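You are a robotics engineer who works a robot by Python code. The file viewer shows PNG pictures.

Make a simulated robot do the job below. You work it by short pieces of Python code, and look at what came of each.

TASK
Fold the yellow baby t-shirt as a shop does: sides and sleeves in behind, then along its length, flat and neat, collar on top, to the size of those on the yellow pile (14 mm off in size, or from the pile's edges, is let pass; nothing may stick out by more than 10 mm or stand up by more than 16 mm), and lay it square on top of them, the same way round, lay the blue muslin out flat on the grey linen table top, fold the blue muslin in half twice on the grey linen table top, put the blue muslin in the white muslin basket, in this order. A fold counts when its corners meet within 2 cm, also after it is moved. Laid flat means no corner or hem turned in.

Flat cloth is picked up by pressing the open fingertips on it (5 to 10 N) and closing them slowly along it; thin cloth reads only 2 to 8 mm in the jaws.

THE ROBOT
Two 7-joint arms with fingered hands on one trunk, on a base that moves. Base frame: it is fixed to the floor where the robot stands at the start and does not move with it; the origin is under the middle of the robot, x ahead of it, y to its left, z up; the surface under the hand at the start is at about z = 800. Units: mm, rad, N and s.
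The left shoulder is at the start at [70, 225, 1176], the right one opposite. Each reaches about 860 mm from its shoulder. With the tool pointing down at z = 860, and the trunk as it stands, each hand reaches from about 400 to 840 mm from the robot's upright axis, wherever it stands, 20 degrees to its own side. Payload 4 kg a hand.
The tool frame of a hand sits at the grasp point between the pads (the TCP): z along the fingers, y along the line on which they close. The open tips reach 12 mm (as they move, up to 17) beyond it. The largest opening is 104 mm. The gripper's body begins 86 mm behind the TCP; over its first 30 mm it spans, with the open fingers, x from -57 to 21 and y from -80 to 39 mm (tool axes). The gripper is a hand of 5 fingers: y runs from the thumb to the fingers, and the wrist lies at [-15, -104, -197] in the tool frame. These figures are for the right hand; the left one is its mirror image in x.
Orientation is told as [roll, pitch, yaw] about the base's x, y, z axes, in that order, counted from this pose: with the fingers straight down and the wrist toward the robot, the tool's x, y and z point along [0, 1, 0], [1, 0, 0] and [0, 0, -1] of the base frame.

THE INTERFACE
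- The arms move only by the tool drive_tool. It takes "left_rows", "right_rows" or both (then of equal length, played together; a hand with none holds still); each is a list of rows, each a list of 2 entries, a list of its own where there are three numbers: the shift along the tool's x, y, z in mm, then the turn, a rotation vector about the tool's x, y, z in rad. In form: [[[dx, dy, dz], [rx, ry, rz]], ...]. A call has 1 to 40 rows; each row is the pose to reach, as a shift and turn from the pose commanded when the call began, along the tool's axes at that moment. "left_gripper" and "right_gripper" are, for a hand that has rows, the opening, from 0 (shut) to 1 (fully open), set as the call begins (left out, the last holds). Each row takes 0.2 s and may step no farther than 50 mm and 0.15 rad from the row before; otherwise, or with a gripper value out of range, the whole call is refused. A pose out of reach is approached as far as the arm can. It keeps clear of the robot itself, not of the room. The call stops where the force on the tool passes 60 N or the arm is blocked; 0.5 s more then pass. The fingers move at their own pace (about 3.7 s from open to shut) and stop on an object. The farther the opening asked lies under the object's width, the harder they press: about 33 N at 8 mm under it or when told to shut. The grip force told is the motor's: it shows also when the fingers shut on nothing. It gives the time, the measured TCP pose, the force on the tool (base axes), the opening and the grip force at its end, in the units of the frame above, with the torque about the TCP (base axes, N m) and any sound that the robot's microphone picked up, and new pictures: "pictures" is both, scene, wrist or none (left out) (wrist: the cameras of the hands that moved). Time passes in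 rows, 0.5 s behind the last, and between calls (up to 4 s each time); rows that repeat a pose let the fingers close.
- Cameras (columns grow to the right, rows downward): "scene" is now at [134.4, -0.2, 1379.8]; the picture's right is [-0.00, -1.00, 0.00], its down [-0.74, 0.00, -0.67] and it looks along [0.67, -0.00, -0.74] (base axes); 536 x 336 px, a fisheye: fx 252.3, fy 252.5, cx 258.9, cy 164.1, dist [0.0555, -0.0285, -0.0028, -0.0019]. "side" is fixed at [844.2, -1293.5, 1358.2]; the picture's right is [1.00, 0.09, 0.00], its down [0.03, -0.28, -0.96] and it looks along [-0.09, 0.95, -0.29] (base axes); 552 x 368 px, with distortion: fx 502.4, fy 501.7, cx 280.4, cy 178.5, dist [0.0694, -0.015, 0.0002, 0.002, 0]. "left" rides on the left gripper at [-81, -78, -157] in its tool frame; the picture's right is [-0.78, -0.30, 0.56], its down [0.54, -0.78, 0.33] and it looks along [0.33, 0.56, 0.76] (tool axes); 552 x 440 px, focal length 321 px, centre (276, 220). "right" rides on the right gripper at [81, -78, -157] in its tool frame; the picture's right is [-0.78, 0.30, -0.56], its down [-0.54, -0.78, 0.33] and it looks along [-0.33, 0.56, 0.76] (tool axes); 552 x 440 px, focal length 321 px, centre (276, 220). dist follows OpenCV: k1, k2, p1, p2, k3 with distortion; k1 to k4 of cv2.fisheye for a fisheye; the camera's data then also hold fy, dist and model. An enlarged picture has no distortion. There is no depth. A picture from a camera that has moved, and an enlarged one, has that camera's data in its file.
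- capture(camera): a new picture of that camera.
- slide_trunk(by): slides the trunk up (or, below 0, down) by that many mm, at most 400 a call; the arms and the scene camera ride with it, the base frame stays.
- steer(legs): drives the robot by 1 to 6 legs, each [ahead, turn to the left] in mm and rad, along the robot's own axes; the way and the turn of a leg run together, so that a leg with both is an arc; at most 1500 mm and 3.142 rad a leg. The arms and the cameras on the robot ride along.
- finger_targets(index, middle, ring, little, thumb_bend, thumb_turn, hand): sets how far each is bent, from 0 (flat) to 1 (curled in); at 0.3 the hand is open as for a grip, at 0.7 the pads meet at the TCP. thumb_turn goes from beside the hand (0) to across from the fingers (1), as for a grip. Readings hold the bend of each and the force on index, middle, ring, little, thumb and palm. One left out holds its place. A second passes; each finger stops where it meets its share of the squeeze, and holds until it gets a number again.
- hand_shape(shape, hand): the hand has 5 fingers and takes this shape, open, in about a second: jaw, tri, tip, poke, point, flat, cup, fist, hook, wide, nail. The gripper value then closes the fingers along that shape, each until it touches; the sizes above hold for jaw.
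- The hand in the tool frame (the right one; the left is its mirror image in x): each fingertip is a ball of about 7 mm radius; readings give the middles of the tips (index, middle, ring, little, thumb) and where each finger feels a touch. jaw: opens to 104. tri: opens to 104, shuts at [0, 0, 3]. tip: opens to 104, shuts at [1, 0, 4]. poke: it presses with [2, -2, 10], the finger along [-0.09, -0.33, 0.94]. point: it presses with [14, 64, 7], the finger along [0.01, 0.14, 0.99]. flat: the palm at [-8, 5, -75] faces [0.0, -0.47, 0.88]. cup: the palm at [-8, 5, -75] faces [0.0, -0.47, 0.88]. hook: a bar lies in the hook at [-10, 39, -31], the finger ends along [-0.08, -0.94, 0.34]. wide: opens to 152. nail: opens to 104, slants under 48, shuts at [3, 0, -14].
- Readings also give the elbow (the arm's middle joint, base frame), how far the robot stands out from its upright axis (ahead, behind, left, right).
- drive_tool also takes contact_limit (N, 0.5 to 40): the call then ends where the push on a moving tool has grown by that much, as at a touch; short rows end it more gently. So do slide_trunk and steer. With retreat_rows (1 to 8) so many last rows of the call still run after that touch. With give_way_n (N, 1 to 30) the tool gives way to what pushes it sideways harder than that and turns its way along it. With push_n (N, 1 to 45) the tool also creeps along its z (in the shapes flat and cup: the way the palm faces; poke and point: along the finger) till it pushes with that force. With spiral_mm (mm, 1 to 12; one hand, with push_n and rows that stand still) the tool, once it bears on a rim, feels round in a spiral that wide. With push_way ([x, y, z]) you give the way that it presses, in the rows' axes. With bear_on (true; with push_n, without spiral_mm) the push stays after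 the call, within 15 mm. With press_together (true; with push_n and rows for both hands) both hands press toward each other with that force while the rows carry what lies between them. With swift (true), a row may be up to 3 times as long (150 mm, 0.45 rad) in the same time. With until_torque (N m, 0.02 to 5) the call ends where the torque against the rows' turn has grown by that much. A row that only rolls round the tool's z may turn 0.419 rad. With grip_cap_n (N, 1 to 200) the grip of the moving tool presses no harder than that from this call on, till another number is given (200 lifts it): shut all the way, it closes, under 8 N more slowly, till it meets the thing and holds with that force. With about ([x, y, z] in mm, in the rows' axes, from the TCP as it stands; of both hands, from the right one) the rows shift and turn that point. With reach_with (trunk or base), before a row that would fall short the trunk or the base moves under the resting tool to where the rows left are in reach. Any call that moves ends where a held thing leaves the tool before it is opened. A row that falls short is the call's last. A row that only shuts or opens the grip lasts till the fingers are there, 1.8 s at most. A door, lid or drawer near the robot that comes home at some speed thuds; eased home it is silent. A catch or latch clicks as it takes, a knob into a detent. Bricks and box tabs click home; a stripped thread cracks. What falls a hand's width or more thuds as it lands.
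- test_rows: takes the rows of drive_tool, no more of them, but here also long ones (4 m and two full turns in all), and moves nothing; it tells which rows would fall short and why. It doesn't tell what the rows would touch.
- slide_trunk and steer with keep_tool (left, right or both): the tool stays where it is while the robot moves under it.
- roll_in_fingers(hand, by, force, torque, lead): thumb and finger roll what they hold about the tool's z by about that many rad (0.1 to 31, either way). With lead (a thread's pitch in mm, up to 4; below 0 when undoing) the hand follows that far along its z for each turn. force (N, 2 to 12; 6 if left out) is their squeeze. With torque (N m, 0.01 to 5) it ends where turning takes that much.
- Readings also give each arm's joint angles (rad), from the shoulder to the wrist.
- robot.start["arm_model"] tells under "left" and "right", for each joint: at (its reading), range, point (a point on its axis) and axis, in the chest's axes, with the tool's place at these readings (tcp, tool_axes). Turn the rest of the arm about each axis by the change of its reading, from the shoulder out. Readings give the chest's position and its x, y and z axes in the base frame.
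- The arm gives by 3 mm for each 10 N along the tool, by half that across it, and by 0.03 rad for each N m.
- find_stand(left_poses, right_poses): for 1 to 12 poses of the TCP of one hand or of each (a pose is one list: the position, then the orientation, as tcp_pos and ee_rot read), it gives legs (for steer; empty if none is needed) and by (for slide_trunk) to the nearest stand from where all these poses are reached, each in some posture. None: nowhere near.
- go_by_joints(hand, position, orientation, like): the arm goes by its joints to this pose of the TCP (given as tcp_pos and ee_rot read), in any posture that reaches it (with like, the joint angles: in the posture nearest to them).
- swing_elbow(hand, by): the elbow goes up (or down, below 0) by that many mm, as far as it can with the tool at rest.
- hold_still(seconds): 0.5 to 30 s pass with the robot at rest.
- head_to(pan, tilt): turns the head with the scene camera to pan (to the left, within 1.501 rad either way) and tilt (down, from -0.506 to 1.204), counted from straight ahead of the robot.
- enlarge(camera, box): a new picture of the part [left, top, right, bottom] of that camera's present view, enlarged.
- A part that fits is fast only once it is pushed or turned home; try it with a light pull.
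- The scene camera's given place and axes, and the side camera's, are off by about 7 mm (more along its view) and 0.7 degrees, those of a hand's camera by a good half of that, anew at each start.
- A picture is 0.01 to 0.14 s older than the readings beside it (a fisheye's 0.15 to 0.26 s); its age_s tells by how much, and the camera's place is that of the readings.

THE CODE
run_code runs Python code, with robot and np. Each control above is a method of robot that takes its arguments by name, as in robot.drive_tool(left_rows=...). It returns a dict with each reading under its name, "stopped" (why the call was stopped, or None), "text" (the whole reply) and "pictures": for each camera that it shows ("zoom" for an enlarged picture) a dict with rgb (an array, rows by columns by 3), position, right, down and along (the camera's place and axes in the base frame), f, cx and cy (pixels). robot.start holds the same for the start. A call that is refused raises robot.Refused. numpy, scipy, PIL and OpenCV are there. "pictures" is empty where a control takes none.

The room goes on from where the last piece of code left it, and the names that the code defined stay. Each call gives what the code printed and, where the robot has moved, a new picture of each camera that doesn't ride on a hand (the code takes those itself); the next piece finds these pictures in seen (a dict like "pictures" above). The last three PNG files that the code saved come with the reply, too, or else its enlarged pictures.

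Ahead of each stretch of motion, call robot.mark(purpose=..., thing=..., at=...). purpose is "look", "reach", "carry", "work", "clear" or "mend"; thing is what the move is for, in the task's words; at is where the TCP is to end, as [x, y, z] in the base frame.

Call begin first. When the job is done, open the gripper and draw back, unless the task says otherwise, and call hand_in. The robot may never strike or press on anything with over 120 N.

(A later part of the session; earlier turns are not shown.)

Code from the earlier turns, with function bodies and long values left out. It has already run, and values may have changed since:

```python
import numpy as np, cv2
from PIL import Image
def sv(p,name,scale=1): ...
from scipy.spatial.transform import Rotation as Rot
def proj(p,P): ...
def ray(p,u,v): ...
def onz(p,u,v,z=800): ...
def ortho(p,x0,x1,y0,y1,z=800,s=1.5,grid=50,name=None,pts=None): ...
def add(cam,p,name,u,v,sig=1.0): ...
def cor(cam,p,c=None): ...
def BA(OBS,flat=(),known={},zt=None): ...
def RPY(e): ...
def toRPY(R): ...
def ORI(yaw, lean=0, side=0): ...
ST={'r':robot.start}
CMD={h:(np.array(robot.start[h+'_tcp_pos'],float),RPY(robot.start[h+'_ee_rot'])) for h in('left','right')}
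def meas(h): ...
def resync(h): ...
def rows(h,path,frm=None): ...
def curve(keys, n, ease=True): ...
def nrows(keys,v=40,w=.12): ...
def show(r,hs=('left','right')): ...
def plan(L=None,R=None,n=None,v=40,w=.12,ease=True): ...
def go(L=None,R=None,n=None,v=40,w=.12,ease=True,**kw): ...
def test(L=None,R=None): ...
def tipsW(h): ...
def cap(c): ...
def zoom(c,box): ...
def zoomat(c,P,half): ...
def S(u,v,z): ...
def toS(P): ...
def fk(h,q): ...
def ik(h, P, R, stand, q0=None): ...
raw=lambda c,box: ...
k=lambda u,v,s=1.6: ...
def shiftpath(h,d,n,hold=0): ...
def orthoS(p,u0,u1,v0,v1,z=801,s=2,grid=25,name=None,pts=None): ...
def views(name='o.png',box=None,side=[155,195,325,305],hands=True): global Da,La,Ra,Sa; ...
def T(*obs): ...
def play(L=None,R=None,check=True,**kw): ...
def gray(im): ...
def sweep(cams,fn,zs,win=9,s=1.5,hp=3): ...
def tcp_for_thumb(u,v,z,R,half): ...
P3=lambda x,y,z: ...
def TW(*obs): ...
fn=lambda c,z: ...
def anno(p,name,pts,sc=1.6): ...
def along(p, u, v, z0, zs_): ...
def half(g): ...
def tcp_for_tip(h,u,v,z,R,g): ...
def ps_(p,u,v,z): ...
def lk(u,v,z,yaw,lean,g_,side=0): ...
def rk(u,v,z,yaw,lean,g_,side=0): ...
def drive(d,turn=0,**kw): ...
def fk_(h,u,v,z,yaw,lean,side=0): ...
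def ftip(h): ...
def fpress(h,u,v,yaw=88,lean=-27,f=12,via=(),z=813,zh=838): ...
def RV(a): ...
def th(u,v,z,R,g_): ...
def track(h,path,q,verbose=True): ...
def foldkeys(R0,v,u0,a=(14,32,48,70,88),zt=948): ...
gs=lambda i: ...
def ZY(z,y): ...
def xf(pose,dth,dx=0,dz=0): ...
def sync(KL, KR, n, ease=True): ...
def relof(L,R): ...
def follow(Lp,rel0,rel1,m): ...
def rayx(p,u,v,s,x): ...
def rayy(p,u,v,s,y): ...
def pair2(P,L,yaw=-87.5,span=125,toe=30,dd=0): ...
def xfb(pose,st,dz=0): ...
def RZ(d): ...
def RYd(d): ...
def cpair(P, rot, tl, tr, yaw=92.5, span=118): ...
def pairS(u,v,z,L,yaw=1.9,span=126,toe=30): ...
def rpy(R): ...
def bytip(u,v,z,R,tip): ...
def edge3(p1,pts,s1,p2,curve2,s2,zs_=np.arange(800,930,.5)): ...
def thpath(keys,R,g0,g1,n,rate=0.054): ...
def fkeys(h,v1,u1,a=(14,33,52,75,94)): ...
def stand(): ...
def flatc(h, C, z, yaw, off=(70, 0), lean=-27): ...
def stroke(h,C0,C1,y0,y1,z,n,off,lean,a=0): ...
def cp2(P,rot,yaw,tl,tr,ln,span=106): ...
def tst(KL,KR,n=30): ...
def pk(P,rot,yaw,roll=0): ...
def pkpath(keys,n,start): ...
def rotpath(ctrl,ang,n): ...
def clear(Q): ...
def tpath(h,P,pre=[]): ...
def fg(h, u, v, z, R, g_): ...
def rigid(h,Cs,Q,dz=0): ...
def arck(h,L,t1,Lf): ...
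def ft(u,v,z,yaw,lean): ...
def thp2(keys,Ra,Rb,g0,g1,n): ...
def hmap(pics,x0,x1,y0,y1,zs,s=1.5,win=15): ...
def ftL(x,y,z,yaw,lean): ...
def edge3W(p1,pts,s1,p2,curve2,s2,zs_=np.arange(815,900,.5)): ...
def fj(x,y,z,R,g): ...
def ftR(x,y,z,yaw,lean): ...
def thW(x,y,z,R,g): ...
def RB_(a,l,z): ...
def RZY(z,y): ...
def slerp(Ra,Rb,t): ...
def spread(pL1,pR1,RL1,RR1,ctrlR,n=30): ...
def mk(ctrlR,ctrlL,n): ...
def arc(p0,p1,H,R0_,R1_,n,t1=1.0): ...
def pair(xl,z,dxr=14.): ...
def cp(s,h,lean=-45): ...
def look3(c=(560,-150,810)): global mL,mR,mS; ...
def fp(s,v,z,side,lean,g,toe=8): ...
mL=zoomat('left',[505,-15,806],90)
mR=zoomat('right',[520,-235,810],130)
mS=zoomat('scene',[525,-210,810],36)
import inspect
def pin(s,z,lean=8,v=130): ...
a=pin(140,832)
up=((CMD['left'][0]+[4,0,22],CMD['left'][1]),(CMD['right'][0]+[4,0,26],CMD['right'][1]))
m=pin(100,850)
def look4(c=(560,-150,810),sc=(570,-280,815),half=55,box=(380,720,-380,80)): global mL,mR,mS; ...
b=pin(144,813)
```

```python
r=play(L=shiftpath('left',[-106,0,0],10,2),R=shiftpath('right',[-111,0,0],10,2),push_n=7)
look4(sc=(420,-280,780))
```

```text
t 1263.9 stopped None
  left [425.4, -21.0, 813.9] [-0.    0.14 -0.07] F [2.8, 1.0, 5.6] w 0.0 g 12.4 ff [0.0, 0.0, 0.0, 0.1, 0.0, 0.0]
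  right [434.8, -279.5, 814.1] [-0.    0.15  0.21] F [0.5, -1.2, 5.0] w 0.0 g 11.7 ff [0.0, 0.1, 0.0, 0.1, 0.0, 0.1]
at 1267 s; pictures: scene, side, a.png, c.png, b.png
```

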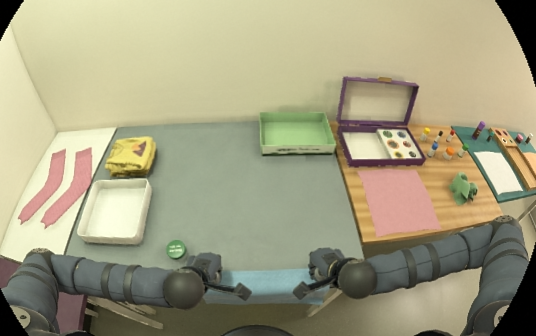

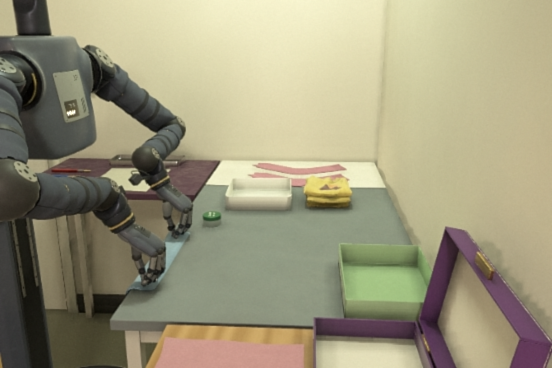

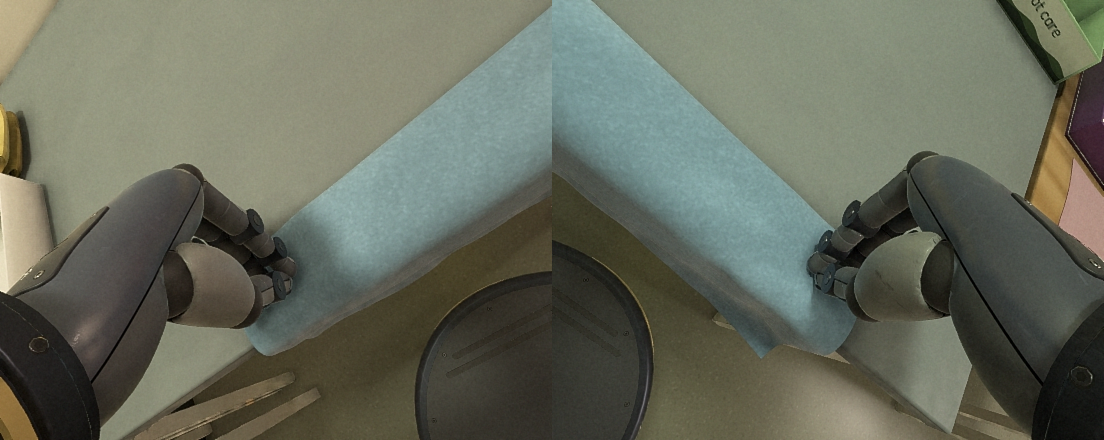

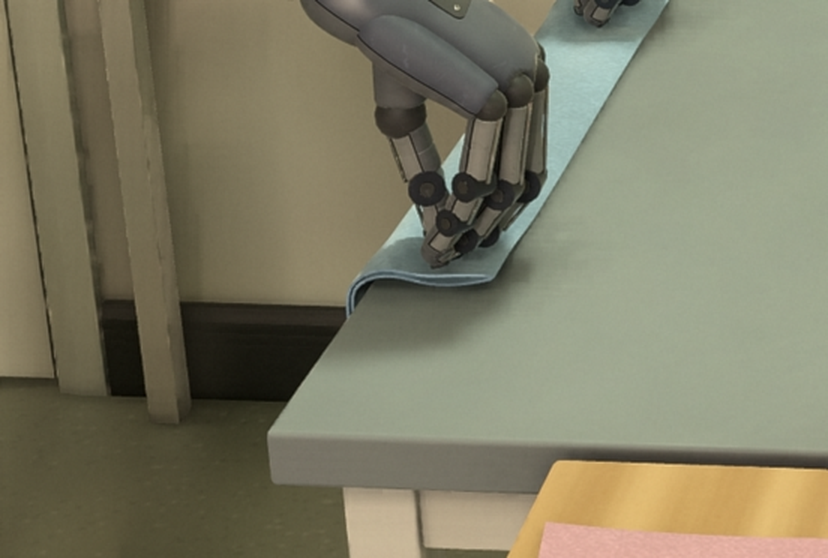

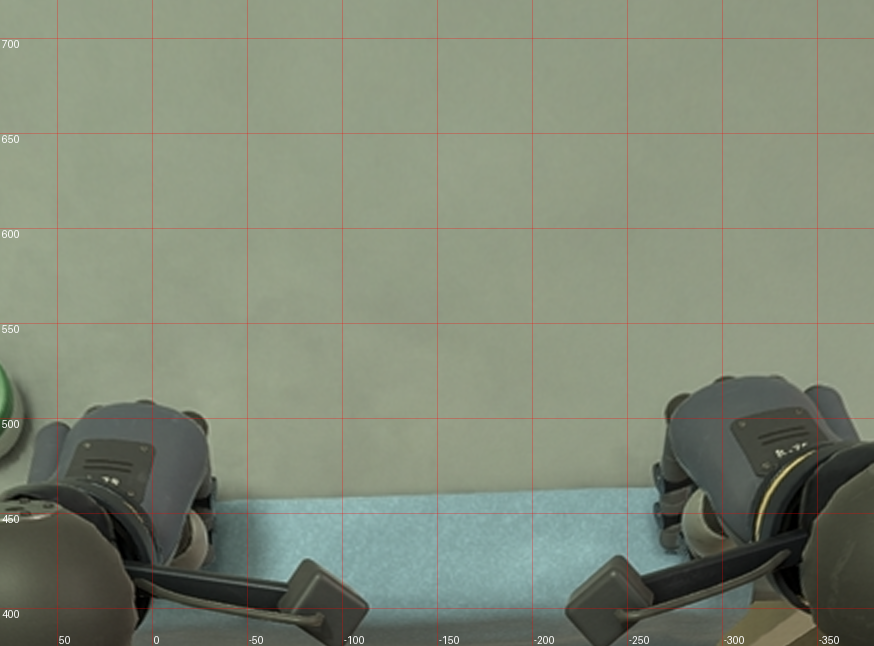

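```python
z1=zoomat('scene',[395,-150,740],85); sv(z1,'a.png',1.8)
z2=zoomat('right',[400,-290,720],110); z3=zoomat('left',[395,-40,720],130)
Image.fromarray(np.hstack([cv2.resize(z3['rgb'],(600,600)),cv2.resize(z2['rgb'],(600,600))])).save('b.png')
```

```text
at 1267 s; pictures: a.png, b.png
```

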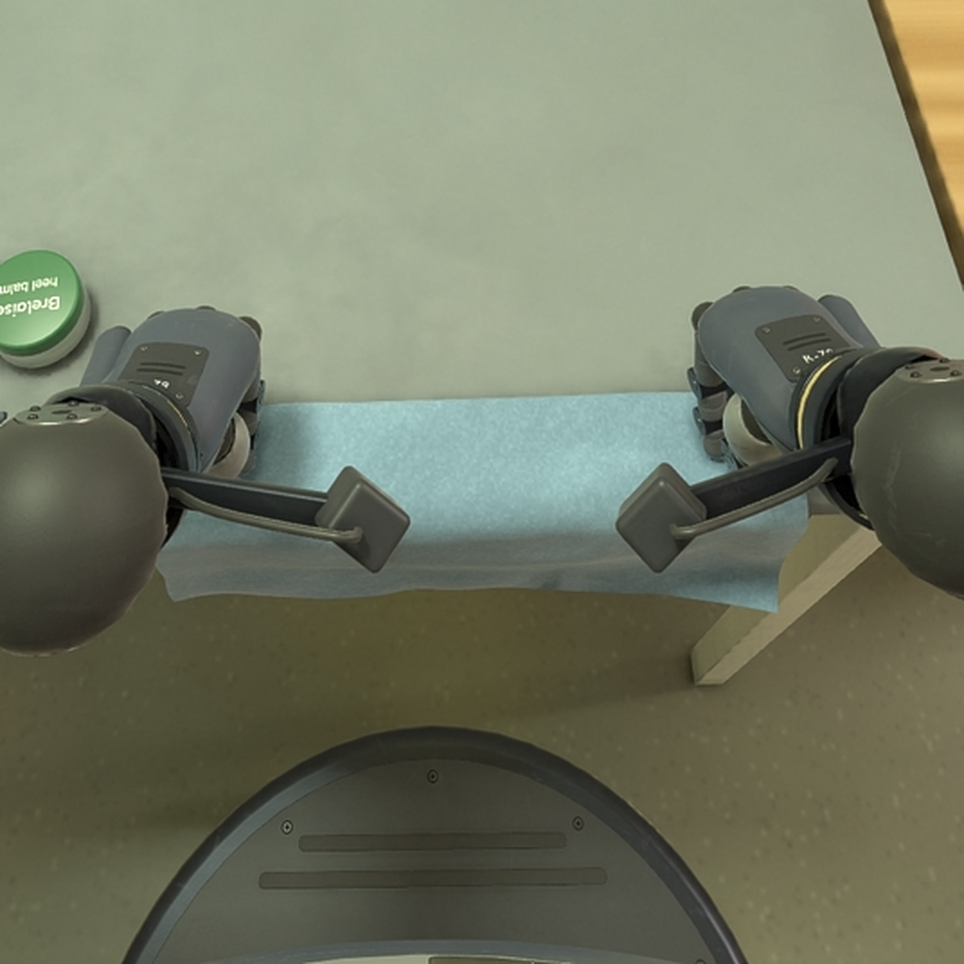

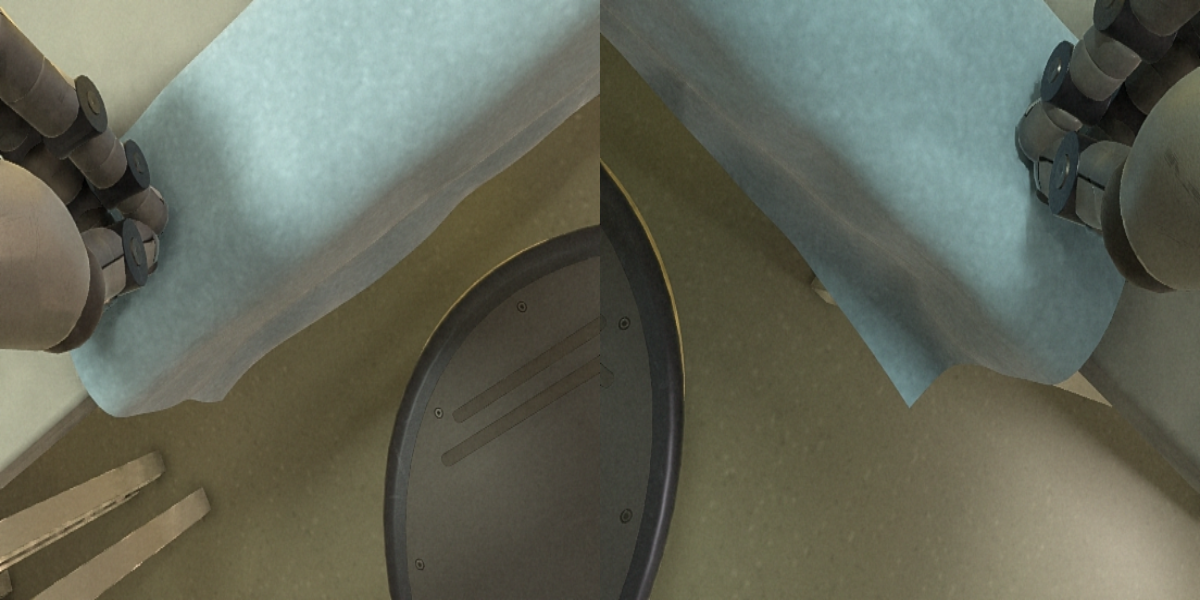

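```python
z1=zoomat('scene',[392,-30,735],36); z1b=zoomat('scene',[400,-260,735],36)
Image.fromarray(np.hstack([cv2.resize(z1['rgb'],(600,600)),cv2.resize(z1b['rgb'],(600,600))])).save('a.png')
z3=zoomat('left',[392,-20,730],60); z4=zoomat('left',[396,-130,730],60)
def gam(a,g=.6): return (255*(a/255.)**g).astype(np.uint8)
Image.fromarray(gam(np.hstack([cv2.resize(z3['rgb'],(600,600)),cv2.resize(z4['rgb'],(600,600))]))).save('b.png')
for nm,z in(('sceneL',z1),):
    for zz in (780,760,740,720,700,680): print(zz,np.round(proj(z,np.array([392,10,zz],float))*600/z['rgb'].shape[0]))
```

```text
780 [211. 236.]
760 [219. 248.]
740 [226. 259.]
720 [234. 270.]
700 [241. 280.]
680 [247. 290.]
at 1267 s; pictures: a.png, b.png
```

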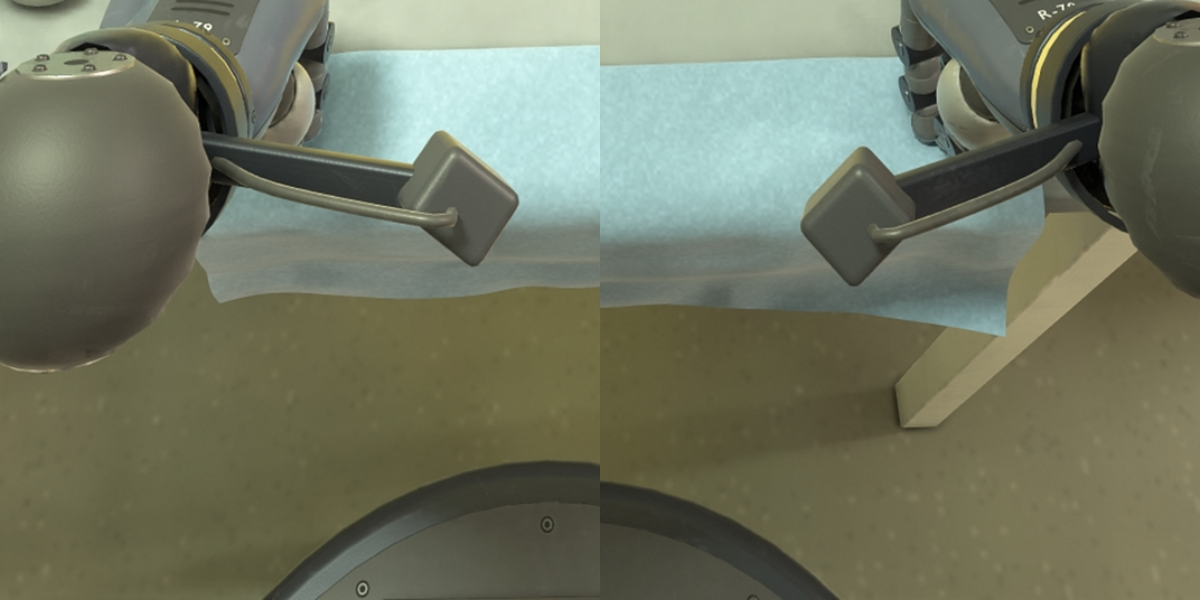

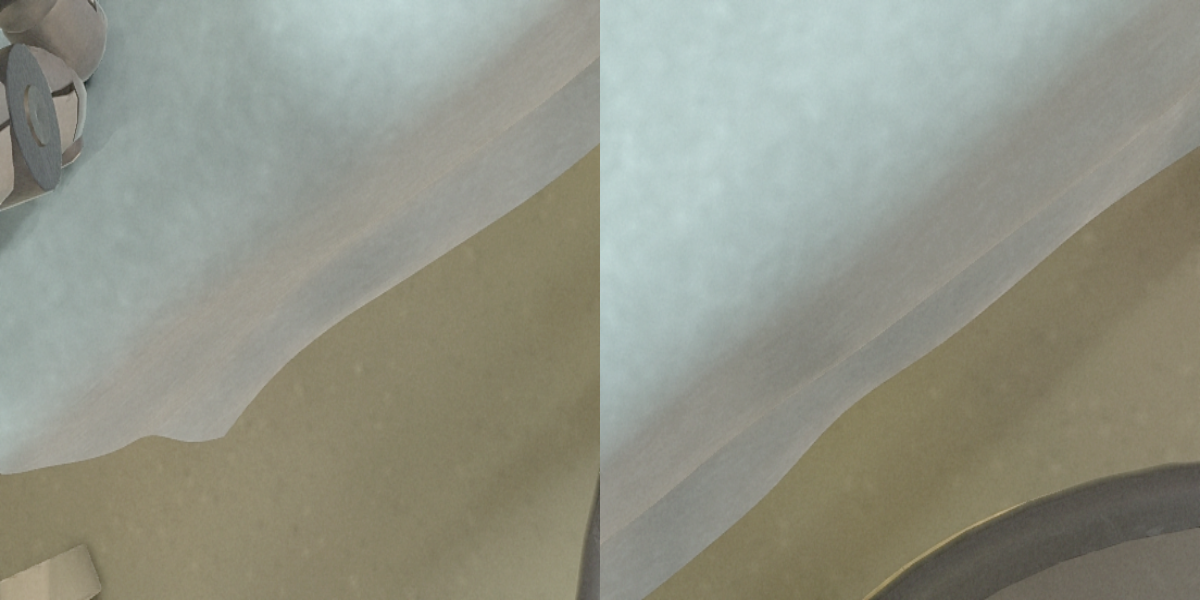

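```python
robot.mark(purpose='mend',thing='blue muslin',at=[615,-21,814])
pl=curve([CMD['left'],(CMD['left'][0]+[190,0,0],CMD['left'][1])],18); pr=curve([CMD['right'],(CMD['right'][0]+[190,0,0],CMD['right'][1])],18)
r=play(L=pl,R=pr,push_n=7)
look4(sc=(560,-280,810))
```

```text
t 1271.1 stopped None
  left [612.4, -21.1, 812.8] [-0.    0.14 -0.07] F [-2.0, 1.8, 9.2] w 0.0 g 11.7 ff [0.1, 0.0, 0.1, 0.0, 0.0, 0.1]
  right [622.5, -278.4, 812.5] [-0.    0.15  0.21] F [-3.4, -0.1, 8.9] w 0.0 g 12.1 ff [0.1, 0.0, 0.0, 0.1, 0.0, 0.1]
at 1271 s; pictures: scene, side, a.png, c.png, b.png
```

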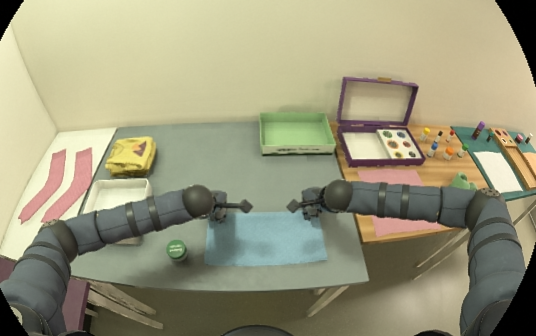

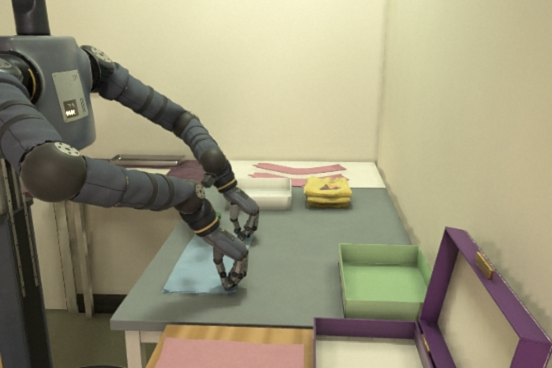

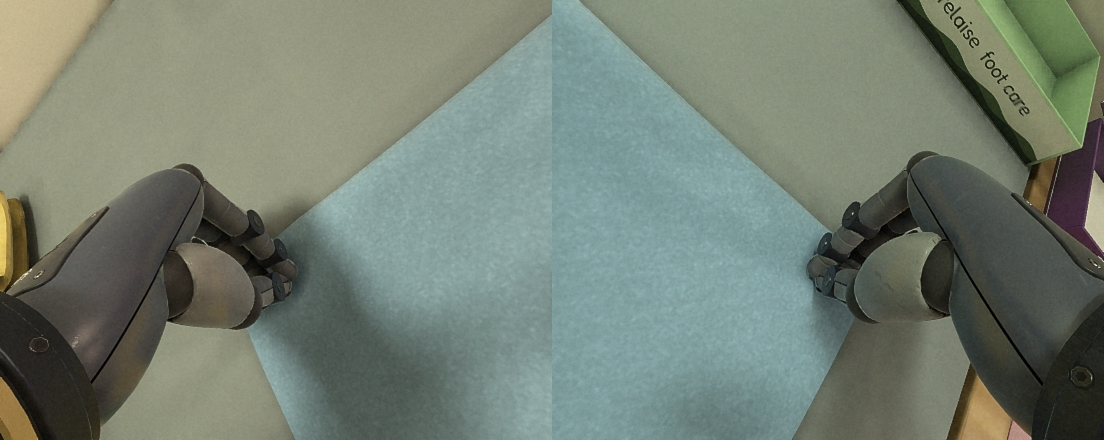

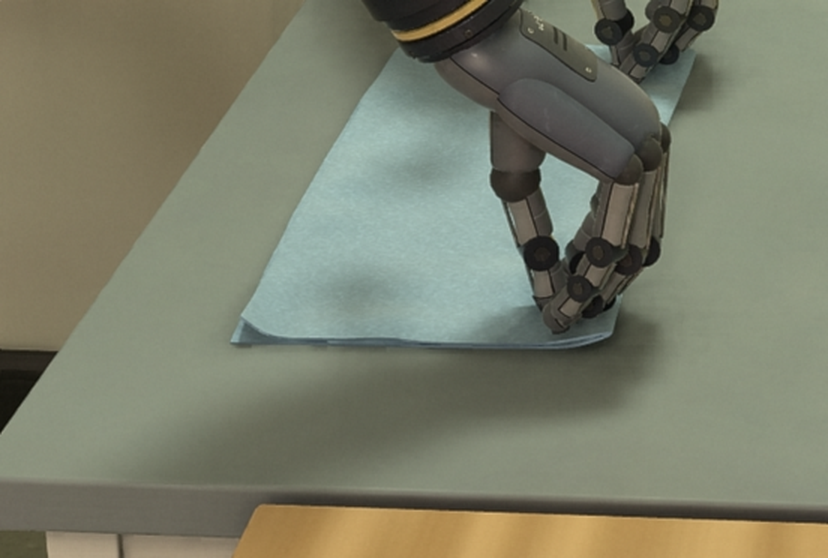

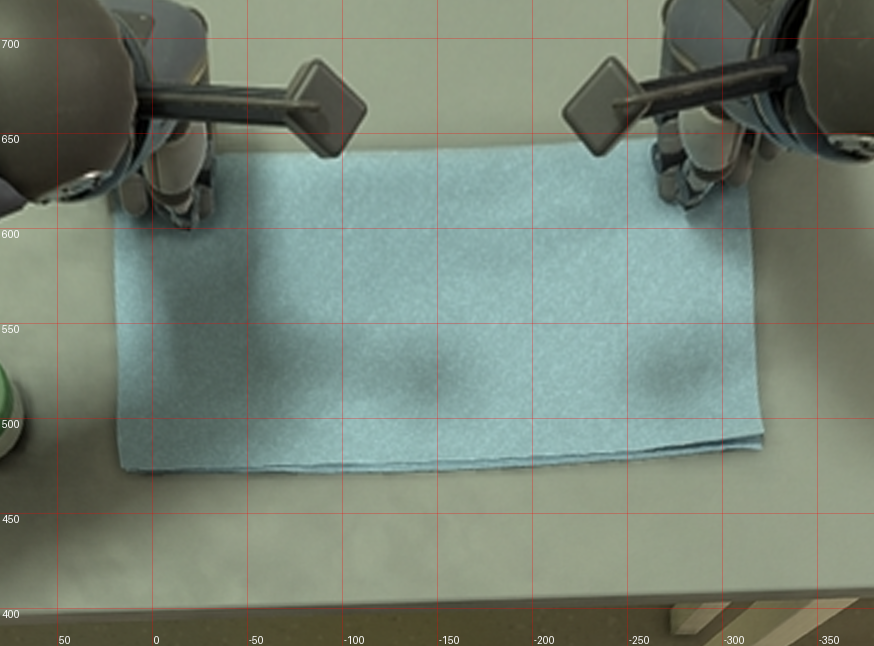

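```python
def pinP(h,x,y,z,yaw,lean=6):
    R=ORI(yaw,lean); return (np.array([x,y,z],float)-R@np.array([-2. if h=='left' else 2.,4,4]),R)
C0=np.array([561.,-152.]); a0=1.8
def turnposes(c,a,z,yl=5,yr=82,d=112):
    # c centre, a strip angle (deg) from its present lie
    u=np.array([-np.sin(np.radians(a0+a)),np.cos(np.radians(a0+a))])
    return pinP('left',*(c+u*d),z,yl+a),pinP('right',*(c-u*d),z,yr+a)
C1=np.array([540.,-130.])
hov=turnposes(C0,0,836)
up=((CMD['left'][0]+[0,0,24],CMD['left'][1]),(CMD['right'][0]+[0,0,24],CMD['right'][1]))
KL=[up[0],hov[0]];KR=[up[1],hov[1]]
for f in np.linspace(0,1,5):
    p=turnposes(C0+(C1-C0)*f**2,-89.7*f,809); KL.append(p[0]);KR.append(p[1])
print(tst(KL,KR,40))
print([l for l in ST['r']['text'].split('\n') if 'stands out' in l or 'elbow' in l or 'ahead' in l])
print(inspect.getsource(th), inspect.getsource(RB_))
```

```text
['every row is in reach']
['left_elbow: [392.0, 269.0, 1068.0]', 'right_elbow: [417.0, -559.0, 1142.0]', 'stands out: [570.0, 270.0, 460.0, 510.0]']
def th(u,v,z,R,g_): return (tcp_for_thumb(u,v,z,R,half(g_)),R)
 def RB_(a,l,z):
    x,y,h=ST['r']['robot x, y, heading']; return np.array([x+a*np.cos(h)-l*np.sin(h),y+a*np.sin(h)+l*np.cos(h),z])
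at 1271 s; pictures: scene, side
```

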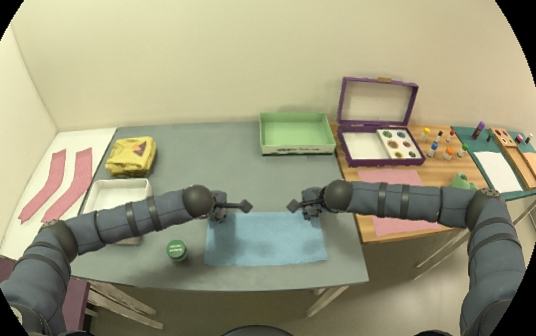

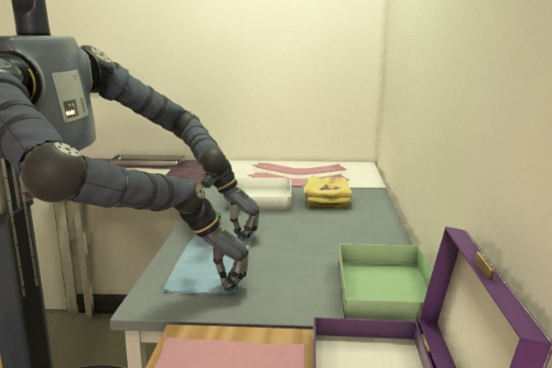

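```python
hov=turnposes(C0,0,846,d=106)
robot.mark(purpose='reach',thing='blue muslin',at=hov[0][0].round().tolist())
up=((CMD['left'][0]+[0,0,26],CMD['left'][1]),(CMD['right'][0]+[0,0,26],CMD['right'][1]))
r=play(**sync([up[0],hov[0]],[up[1],hov[1]],15))
look4(sc=(560,-280,810))
```

```text
t 1274.6 stopped None
  left [556.2, -44.2, 848.6] [0.   0.11 0.09] F [0.6, 1.0, 1.0] w 0.0 g 2.6 ff [0.0, 0.0, 0.0, 0.0, 0.0, 0.1]
  right [566.6, -263.1, 848.4] [0.   0.11 1.44] F [-1.1, -1.2, -0.2] w 0.0 g 3.2 ff [0.0, 0.1, 0.0, 0.0, 0.1, 0.0]
at 1275 s; pictures: scene, side, a.png, c.png, b.png
```

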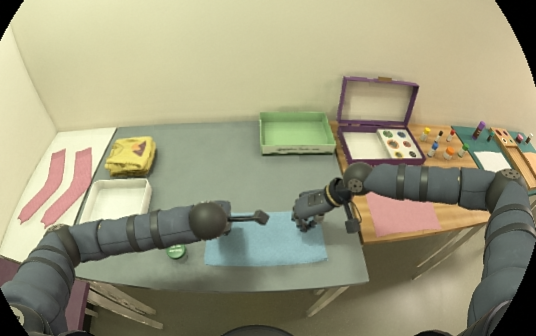

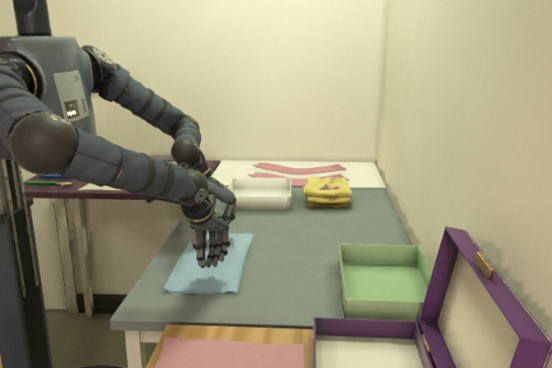

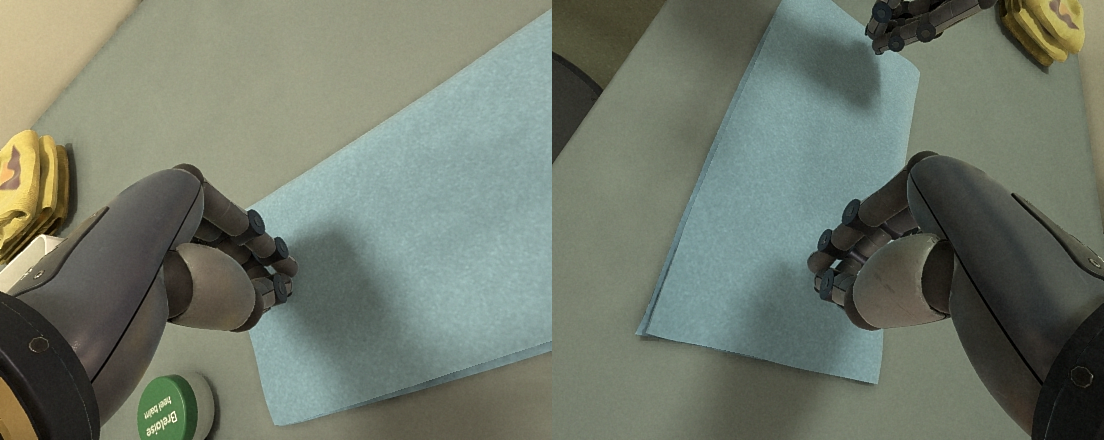

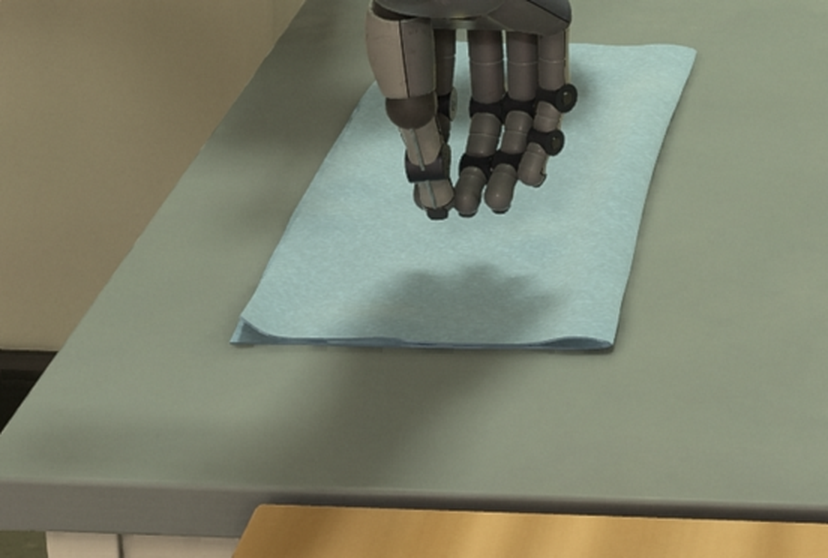

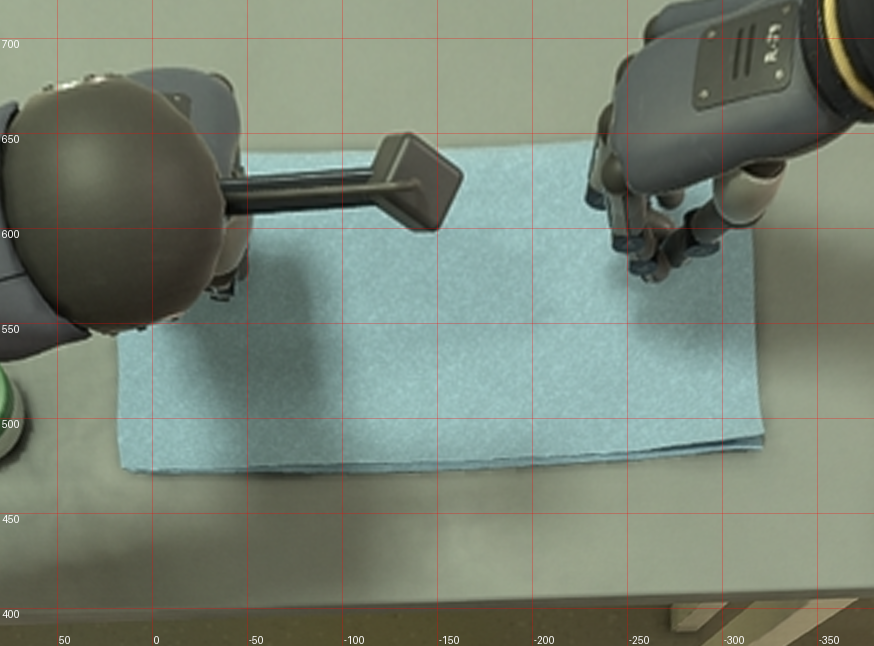

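```python
dn=turnposes(C0,0,813,d=106)
robot.mark(purpose='reach',thing='blue muslin',at=dn[0][0].round().tolist())
r=play(**sync([dn[0]],[dn[1]],6),quiet=True)
r=play(L=shiftpath('left',[0,0,0],4),R=shiftpath('right',[0,0,0],4),push_n=7)
def rig(h,c0,Q):
    p,R=CMD[h]; d=p-np.array([c0[0],c0[1],0]); return [(np.array([x,y,0])+Rz(a)@d,Rz(a)@R) for x,y,a in Q]
def Rz(a): return Rot.from_euler('z',a,degrees=True).as_matrix()
Q=rotpath([[0,561,-152,0],[0.5,566,-150,-24],[1,568,-146,-48]],0,16)
L=rig('left',C0,Q);Rr=rig('right',C0,Q)
robot.mark(purpose='work',thing='blue muslin',at=L[-1][0].round().tolist())
r=play(L=L,R=Rr,push_n=7)
look4(sc=(560,-200,810),half=70,box=(350,780,-380,80))
```

```text
t 1277.4 stopped None
  left [555.4, -43.4, 813.8] [0.   0.1  0.09] F [1.8, -0.4, 5.4] w 0.0 g 11.6 ff [0.0, 0.0, 0.1, 0.1, 0.1, 0.0]
  right [566.5, -262.1, 812.9] [0.   0.1  1.44] F [-0.3, -0.1, 8.3] w 0.0 g 11.6 ff [0.1, 0.0, 0.1, 0.0, 0.0, 0.0]
t 1281.2 stopped None
  left [645.2, -69.6, 813.1] [ 0.    0.1  -0.75] F [-0.3, 2.3, 8.2] w 0.0 g 11.6 ff [0.0, 0.0, 0.0, 0.1, 0.1, 0.1]
  right [490.2, -224.8, 813.0] [0.  0.1 0.6] F [1.3, -1.8, 6.7] w 0.0 g 11.9 ff [0.0, 0.1, 0.0, 0.0, 0.1, 0.1]
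at 1281 s; pictures: scene, side, a.png, c.png, b.png
```

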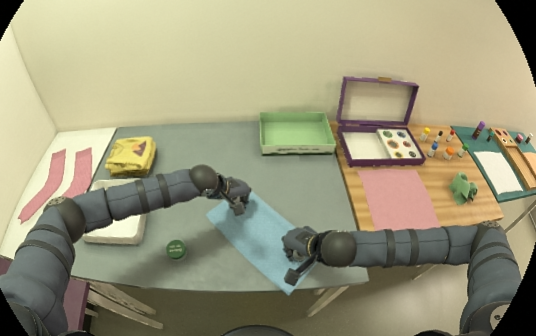

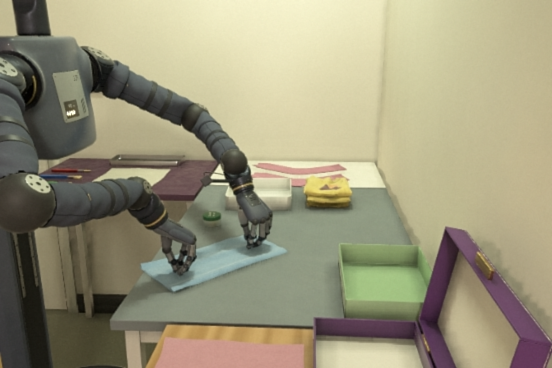

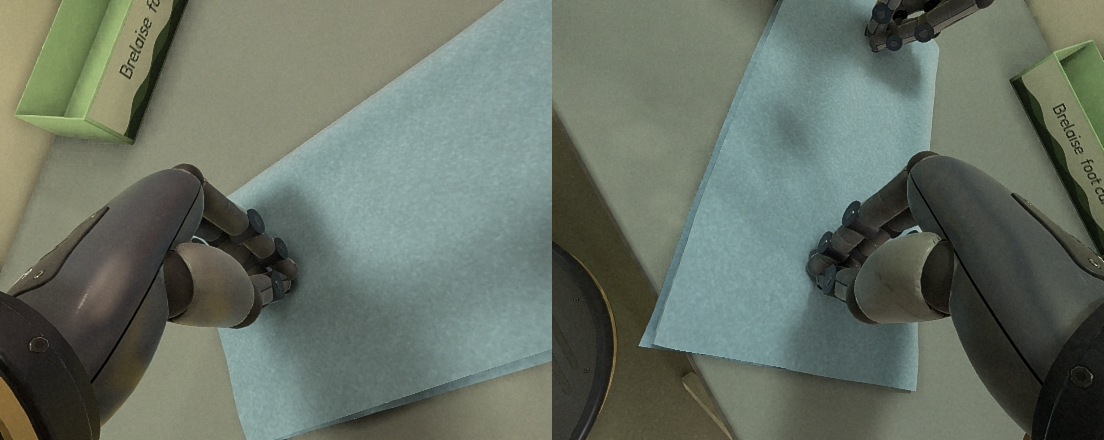

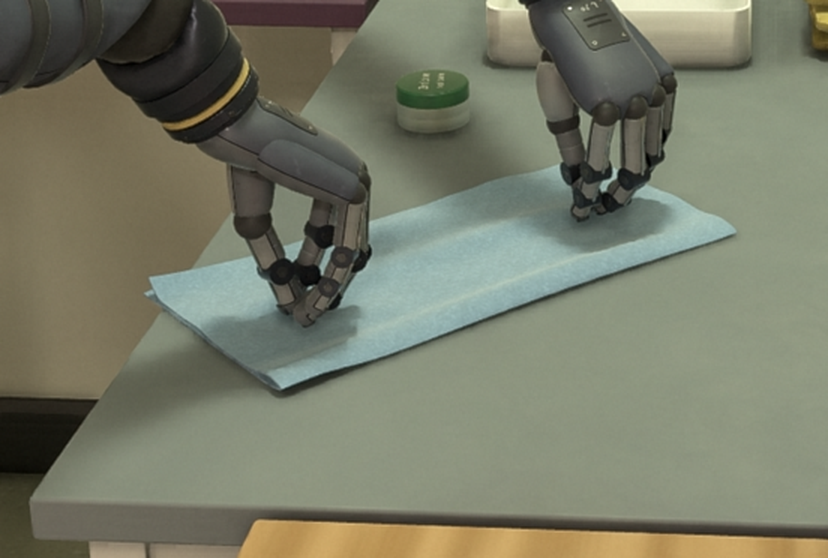

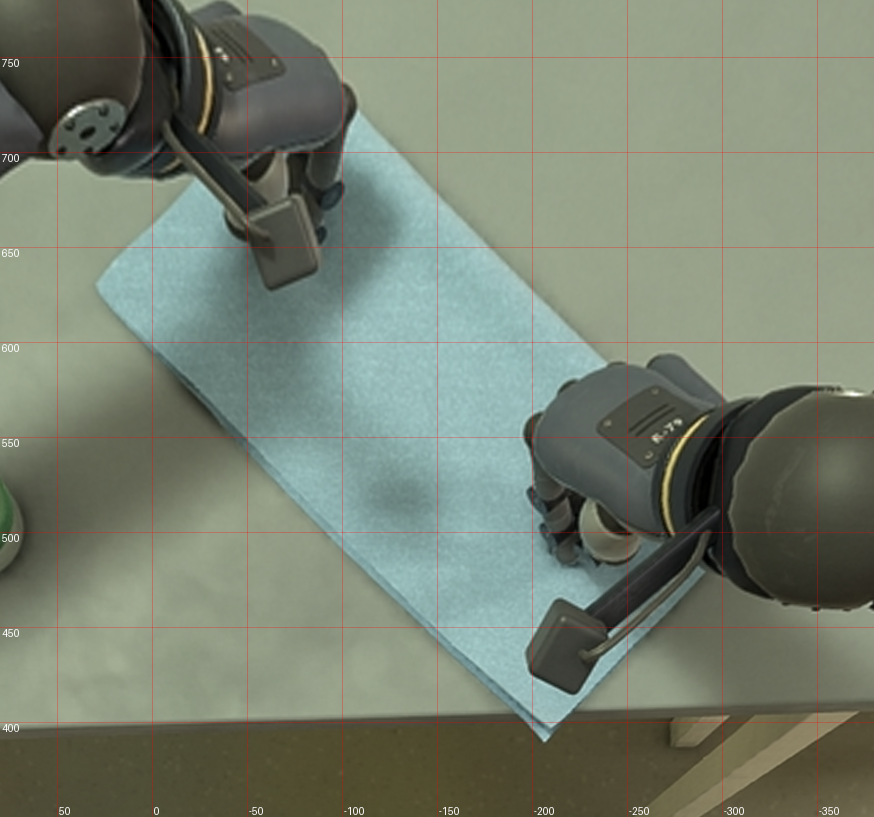

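```python
Q=rotpath([[0,568,-148,0],[0.5,563,-139,-25],[0.8,552,-132,-38],[1,541,-129,-42.3]],0,16)
L=rig('left',(568,-148),Q);Rr=rig('right',(568,-148),Q)
robot.mark(purpose='work',thing='blue muslin',at=L[-1][0].round().tolist())
r=play(L=L,R=Rr,push_n=7)
look4(sc=(520,-170,810),half=70,box=(330,760,-380,80))
```

```text
t 1285.0 stopped None
  left [651.6, -122.7, 813.2] [ 0.    0.1  -1.49] F [2.3, -1.0, 6.9] w 0.0 g 12.0 ff [0.1, 0.0, 0.1, 0.0, 0.0, 0.1]
  right [432.6, -133.4, 813.0] [ 0.    0.1  -0.14] F [1.2, -0.6, 6.1] w 0.0 g 12.2 ff [0.1, 0.0, 0.0, 0.0, 0.0, 0.0]
at 1285 s; pictures: scene, side, a.png, c.png, b.png
```

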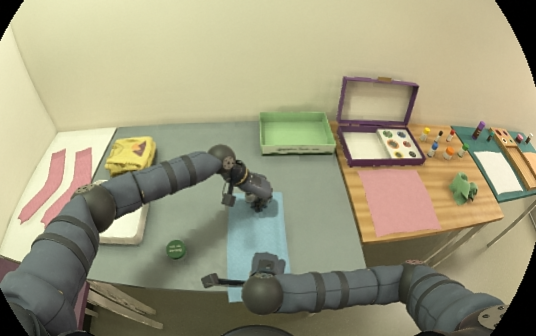

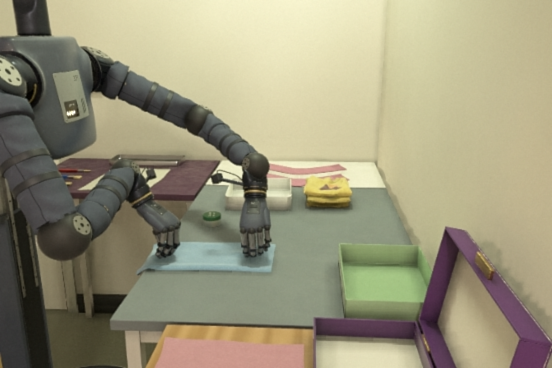

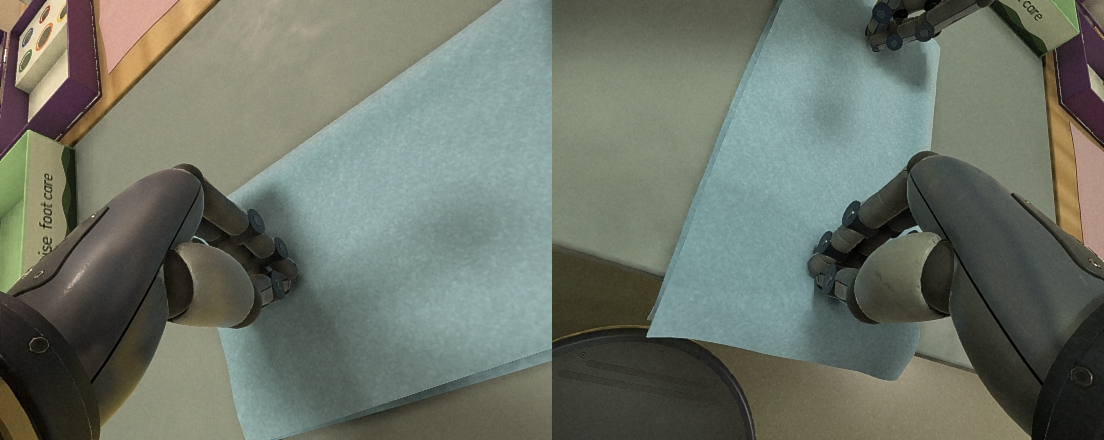

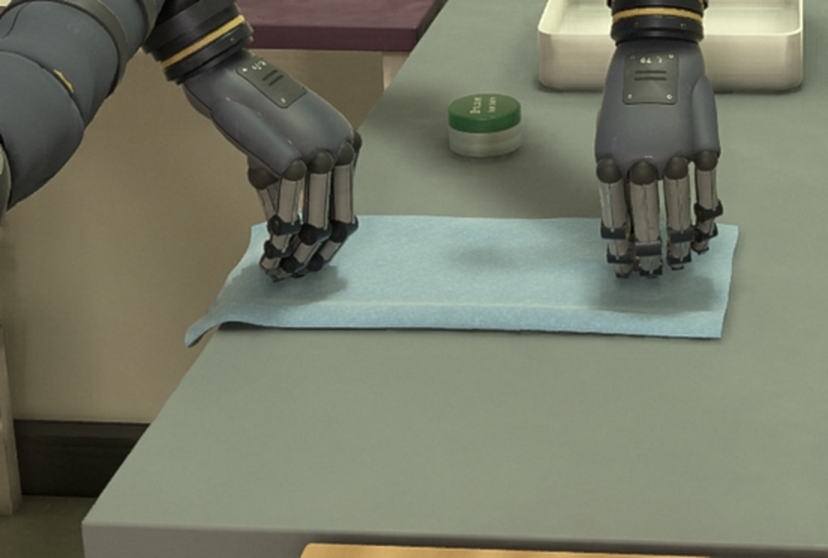

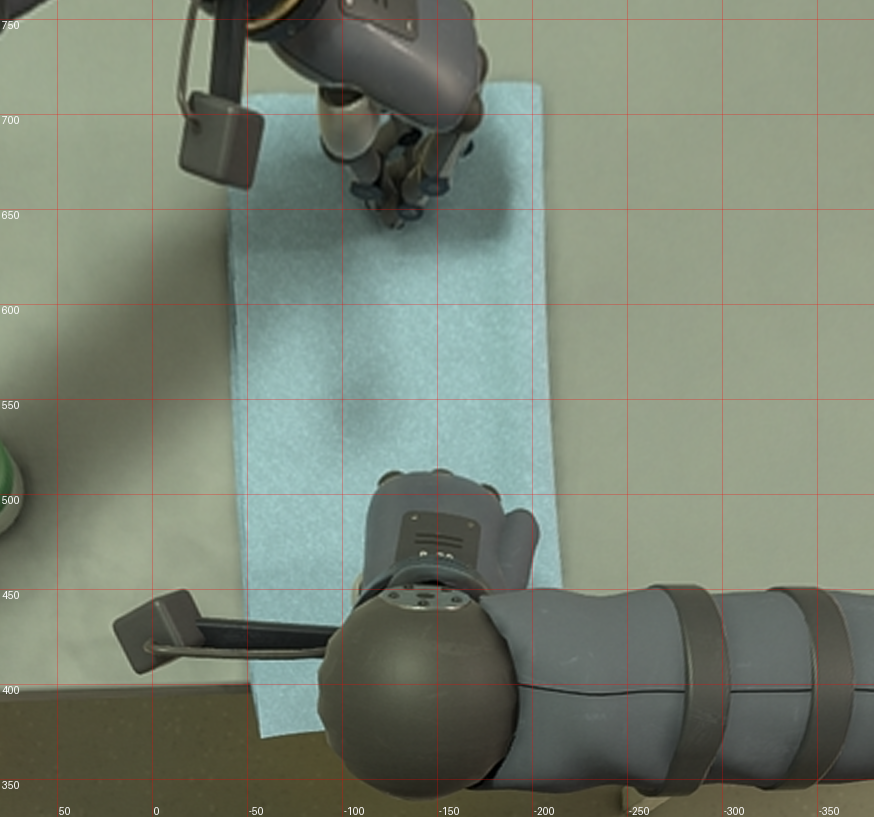

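```python
zr=zoomat('right',[385,-135,795],175); sv(zr,'a.png',1.6)
zs=zoomat('side',[390,-200,795],28); sv(zs,'c.png',1.3)
print(zr['rgb'].shape,zs['rgb'].shape)
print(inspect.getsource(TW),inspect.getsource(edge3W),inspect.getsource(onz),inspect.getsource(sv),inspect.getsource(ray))
```

```text
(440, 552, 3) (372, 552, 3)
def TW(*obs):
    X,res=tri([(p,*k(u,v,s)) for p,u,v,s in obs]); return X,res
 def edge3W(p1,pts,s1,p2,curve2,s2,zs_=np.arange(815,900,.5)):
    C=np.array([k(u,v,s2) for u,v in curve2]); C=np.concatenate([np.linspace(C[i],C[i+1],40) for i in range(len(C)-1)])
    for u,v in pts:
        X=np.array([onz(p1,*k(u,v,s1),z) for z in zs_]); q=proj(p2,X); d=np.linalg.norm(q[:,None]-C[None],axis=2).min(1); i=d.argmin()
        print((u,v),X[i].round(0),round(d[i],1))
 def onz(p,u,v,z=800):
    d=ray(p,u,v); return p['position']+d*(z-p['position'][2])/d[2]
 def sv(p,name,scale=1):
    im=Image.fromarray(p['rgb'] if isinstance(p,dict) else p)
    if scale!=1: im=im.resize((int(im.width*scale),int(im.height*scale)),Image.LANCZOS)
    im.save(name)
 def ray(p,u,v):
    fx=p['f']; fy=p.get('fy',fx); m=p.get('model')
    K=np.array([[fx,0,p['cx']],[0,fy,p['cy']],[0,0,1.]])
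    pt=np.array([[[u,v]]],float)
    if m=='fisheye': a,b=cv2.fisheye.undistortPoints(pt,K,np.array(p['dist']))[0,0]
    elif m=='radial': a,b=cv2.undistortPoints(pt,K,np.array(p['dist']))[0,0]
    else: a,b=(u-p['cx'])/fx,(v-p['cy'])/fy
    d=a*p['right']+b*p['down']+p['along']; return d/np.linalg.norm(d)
at 1285 s; pictures: a.png, c.png
```

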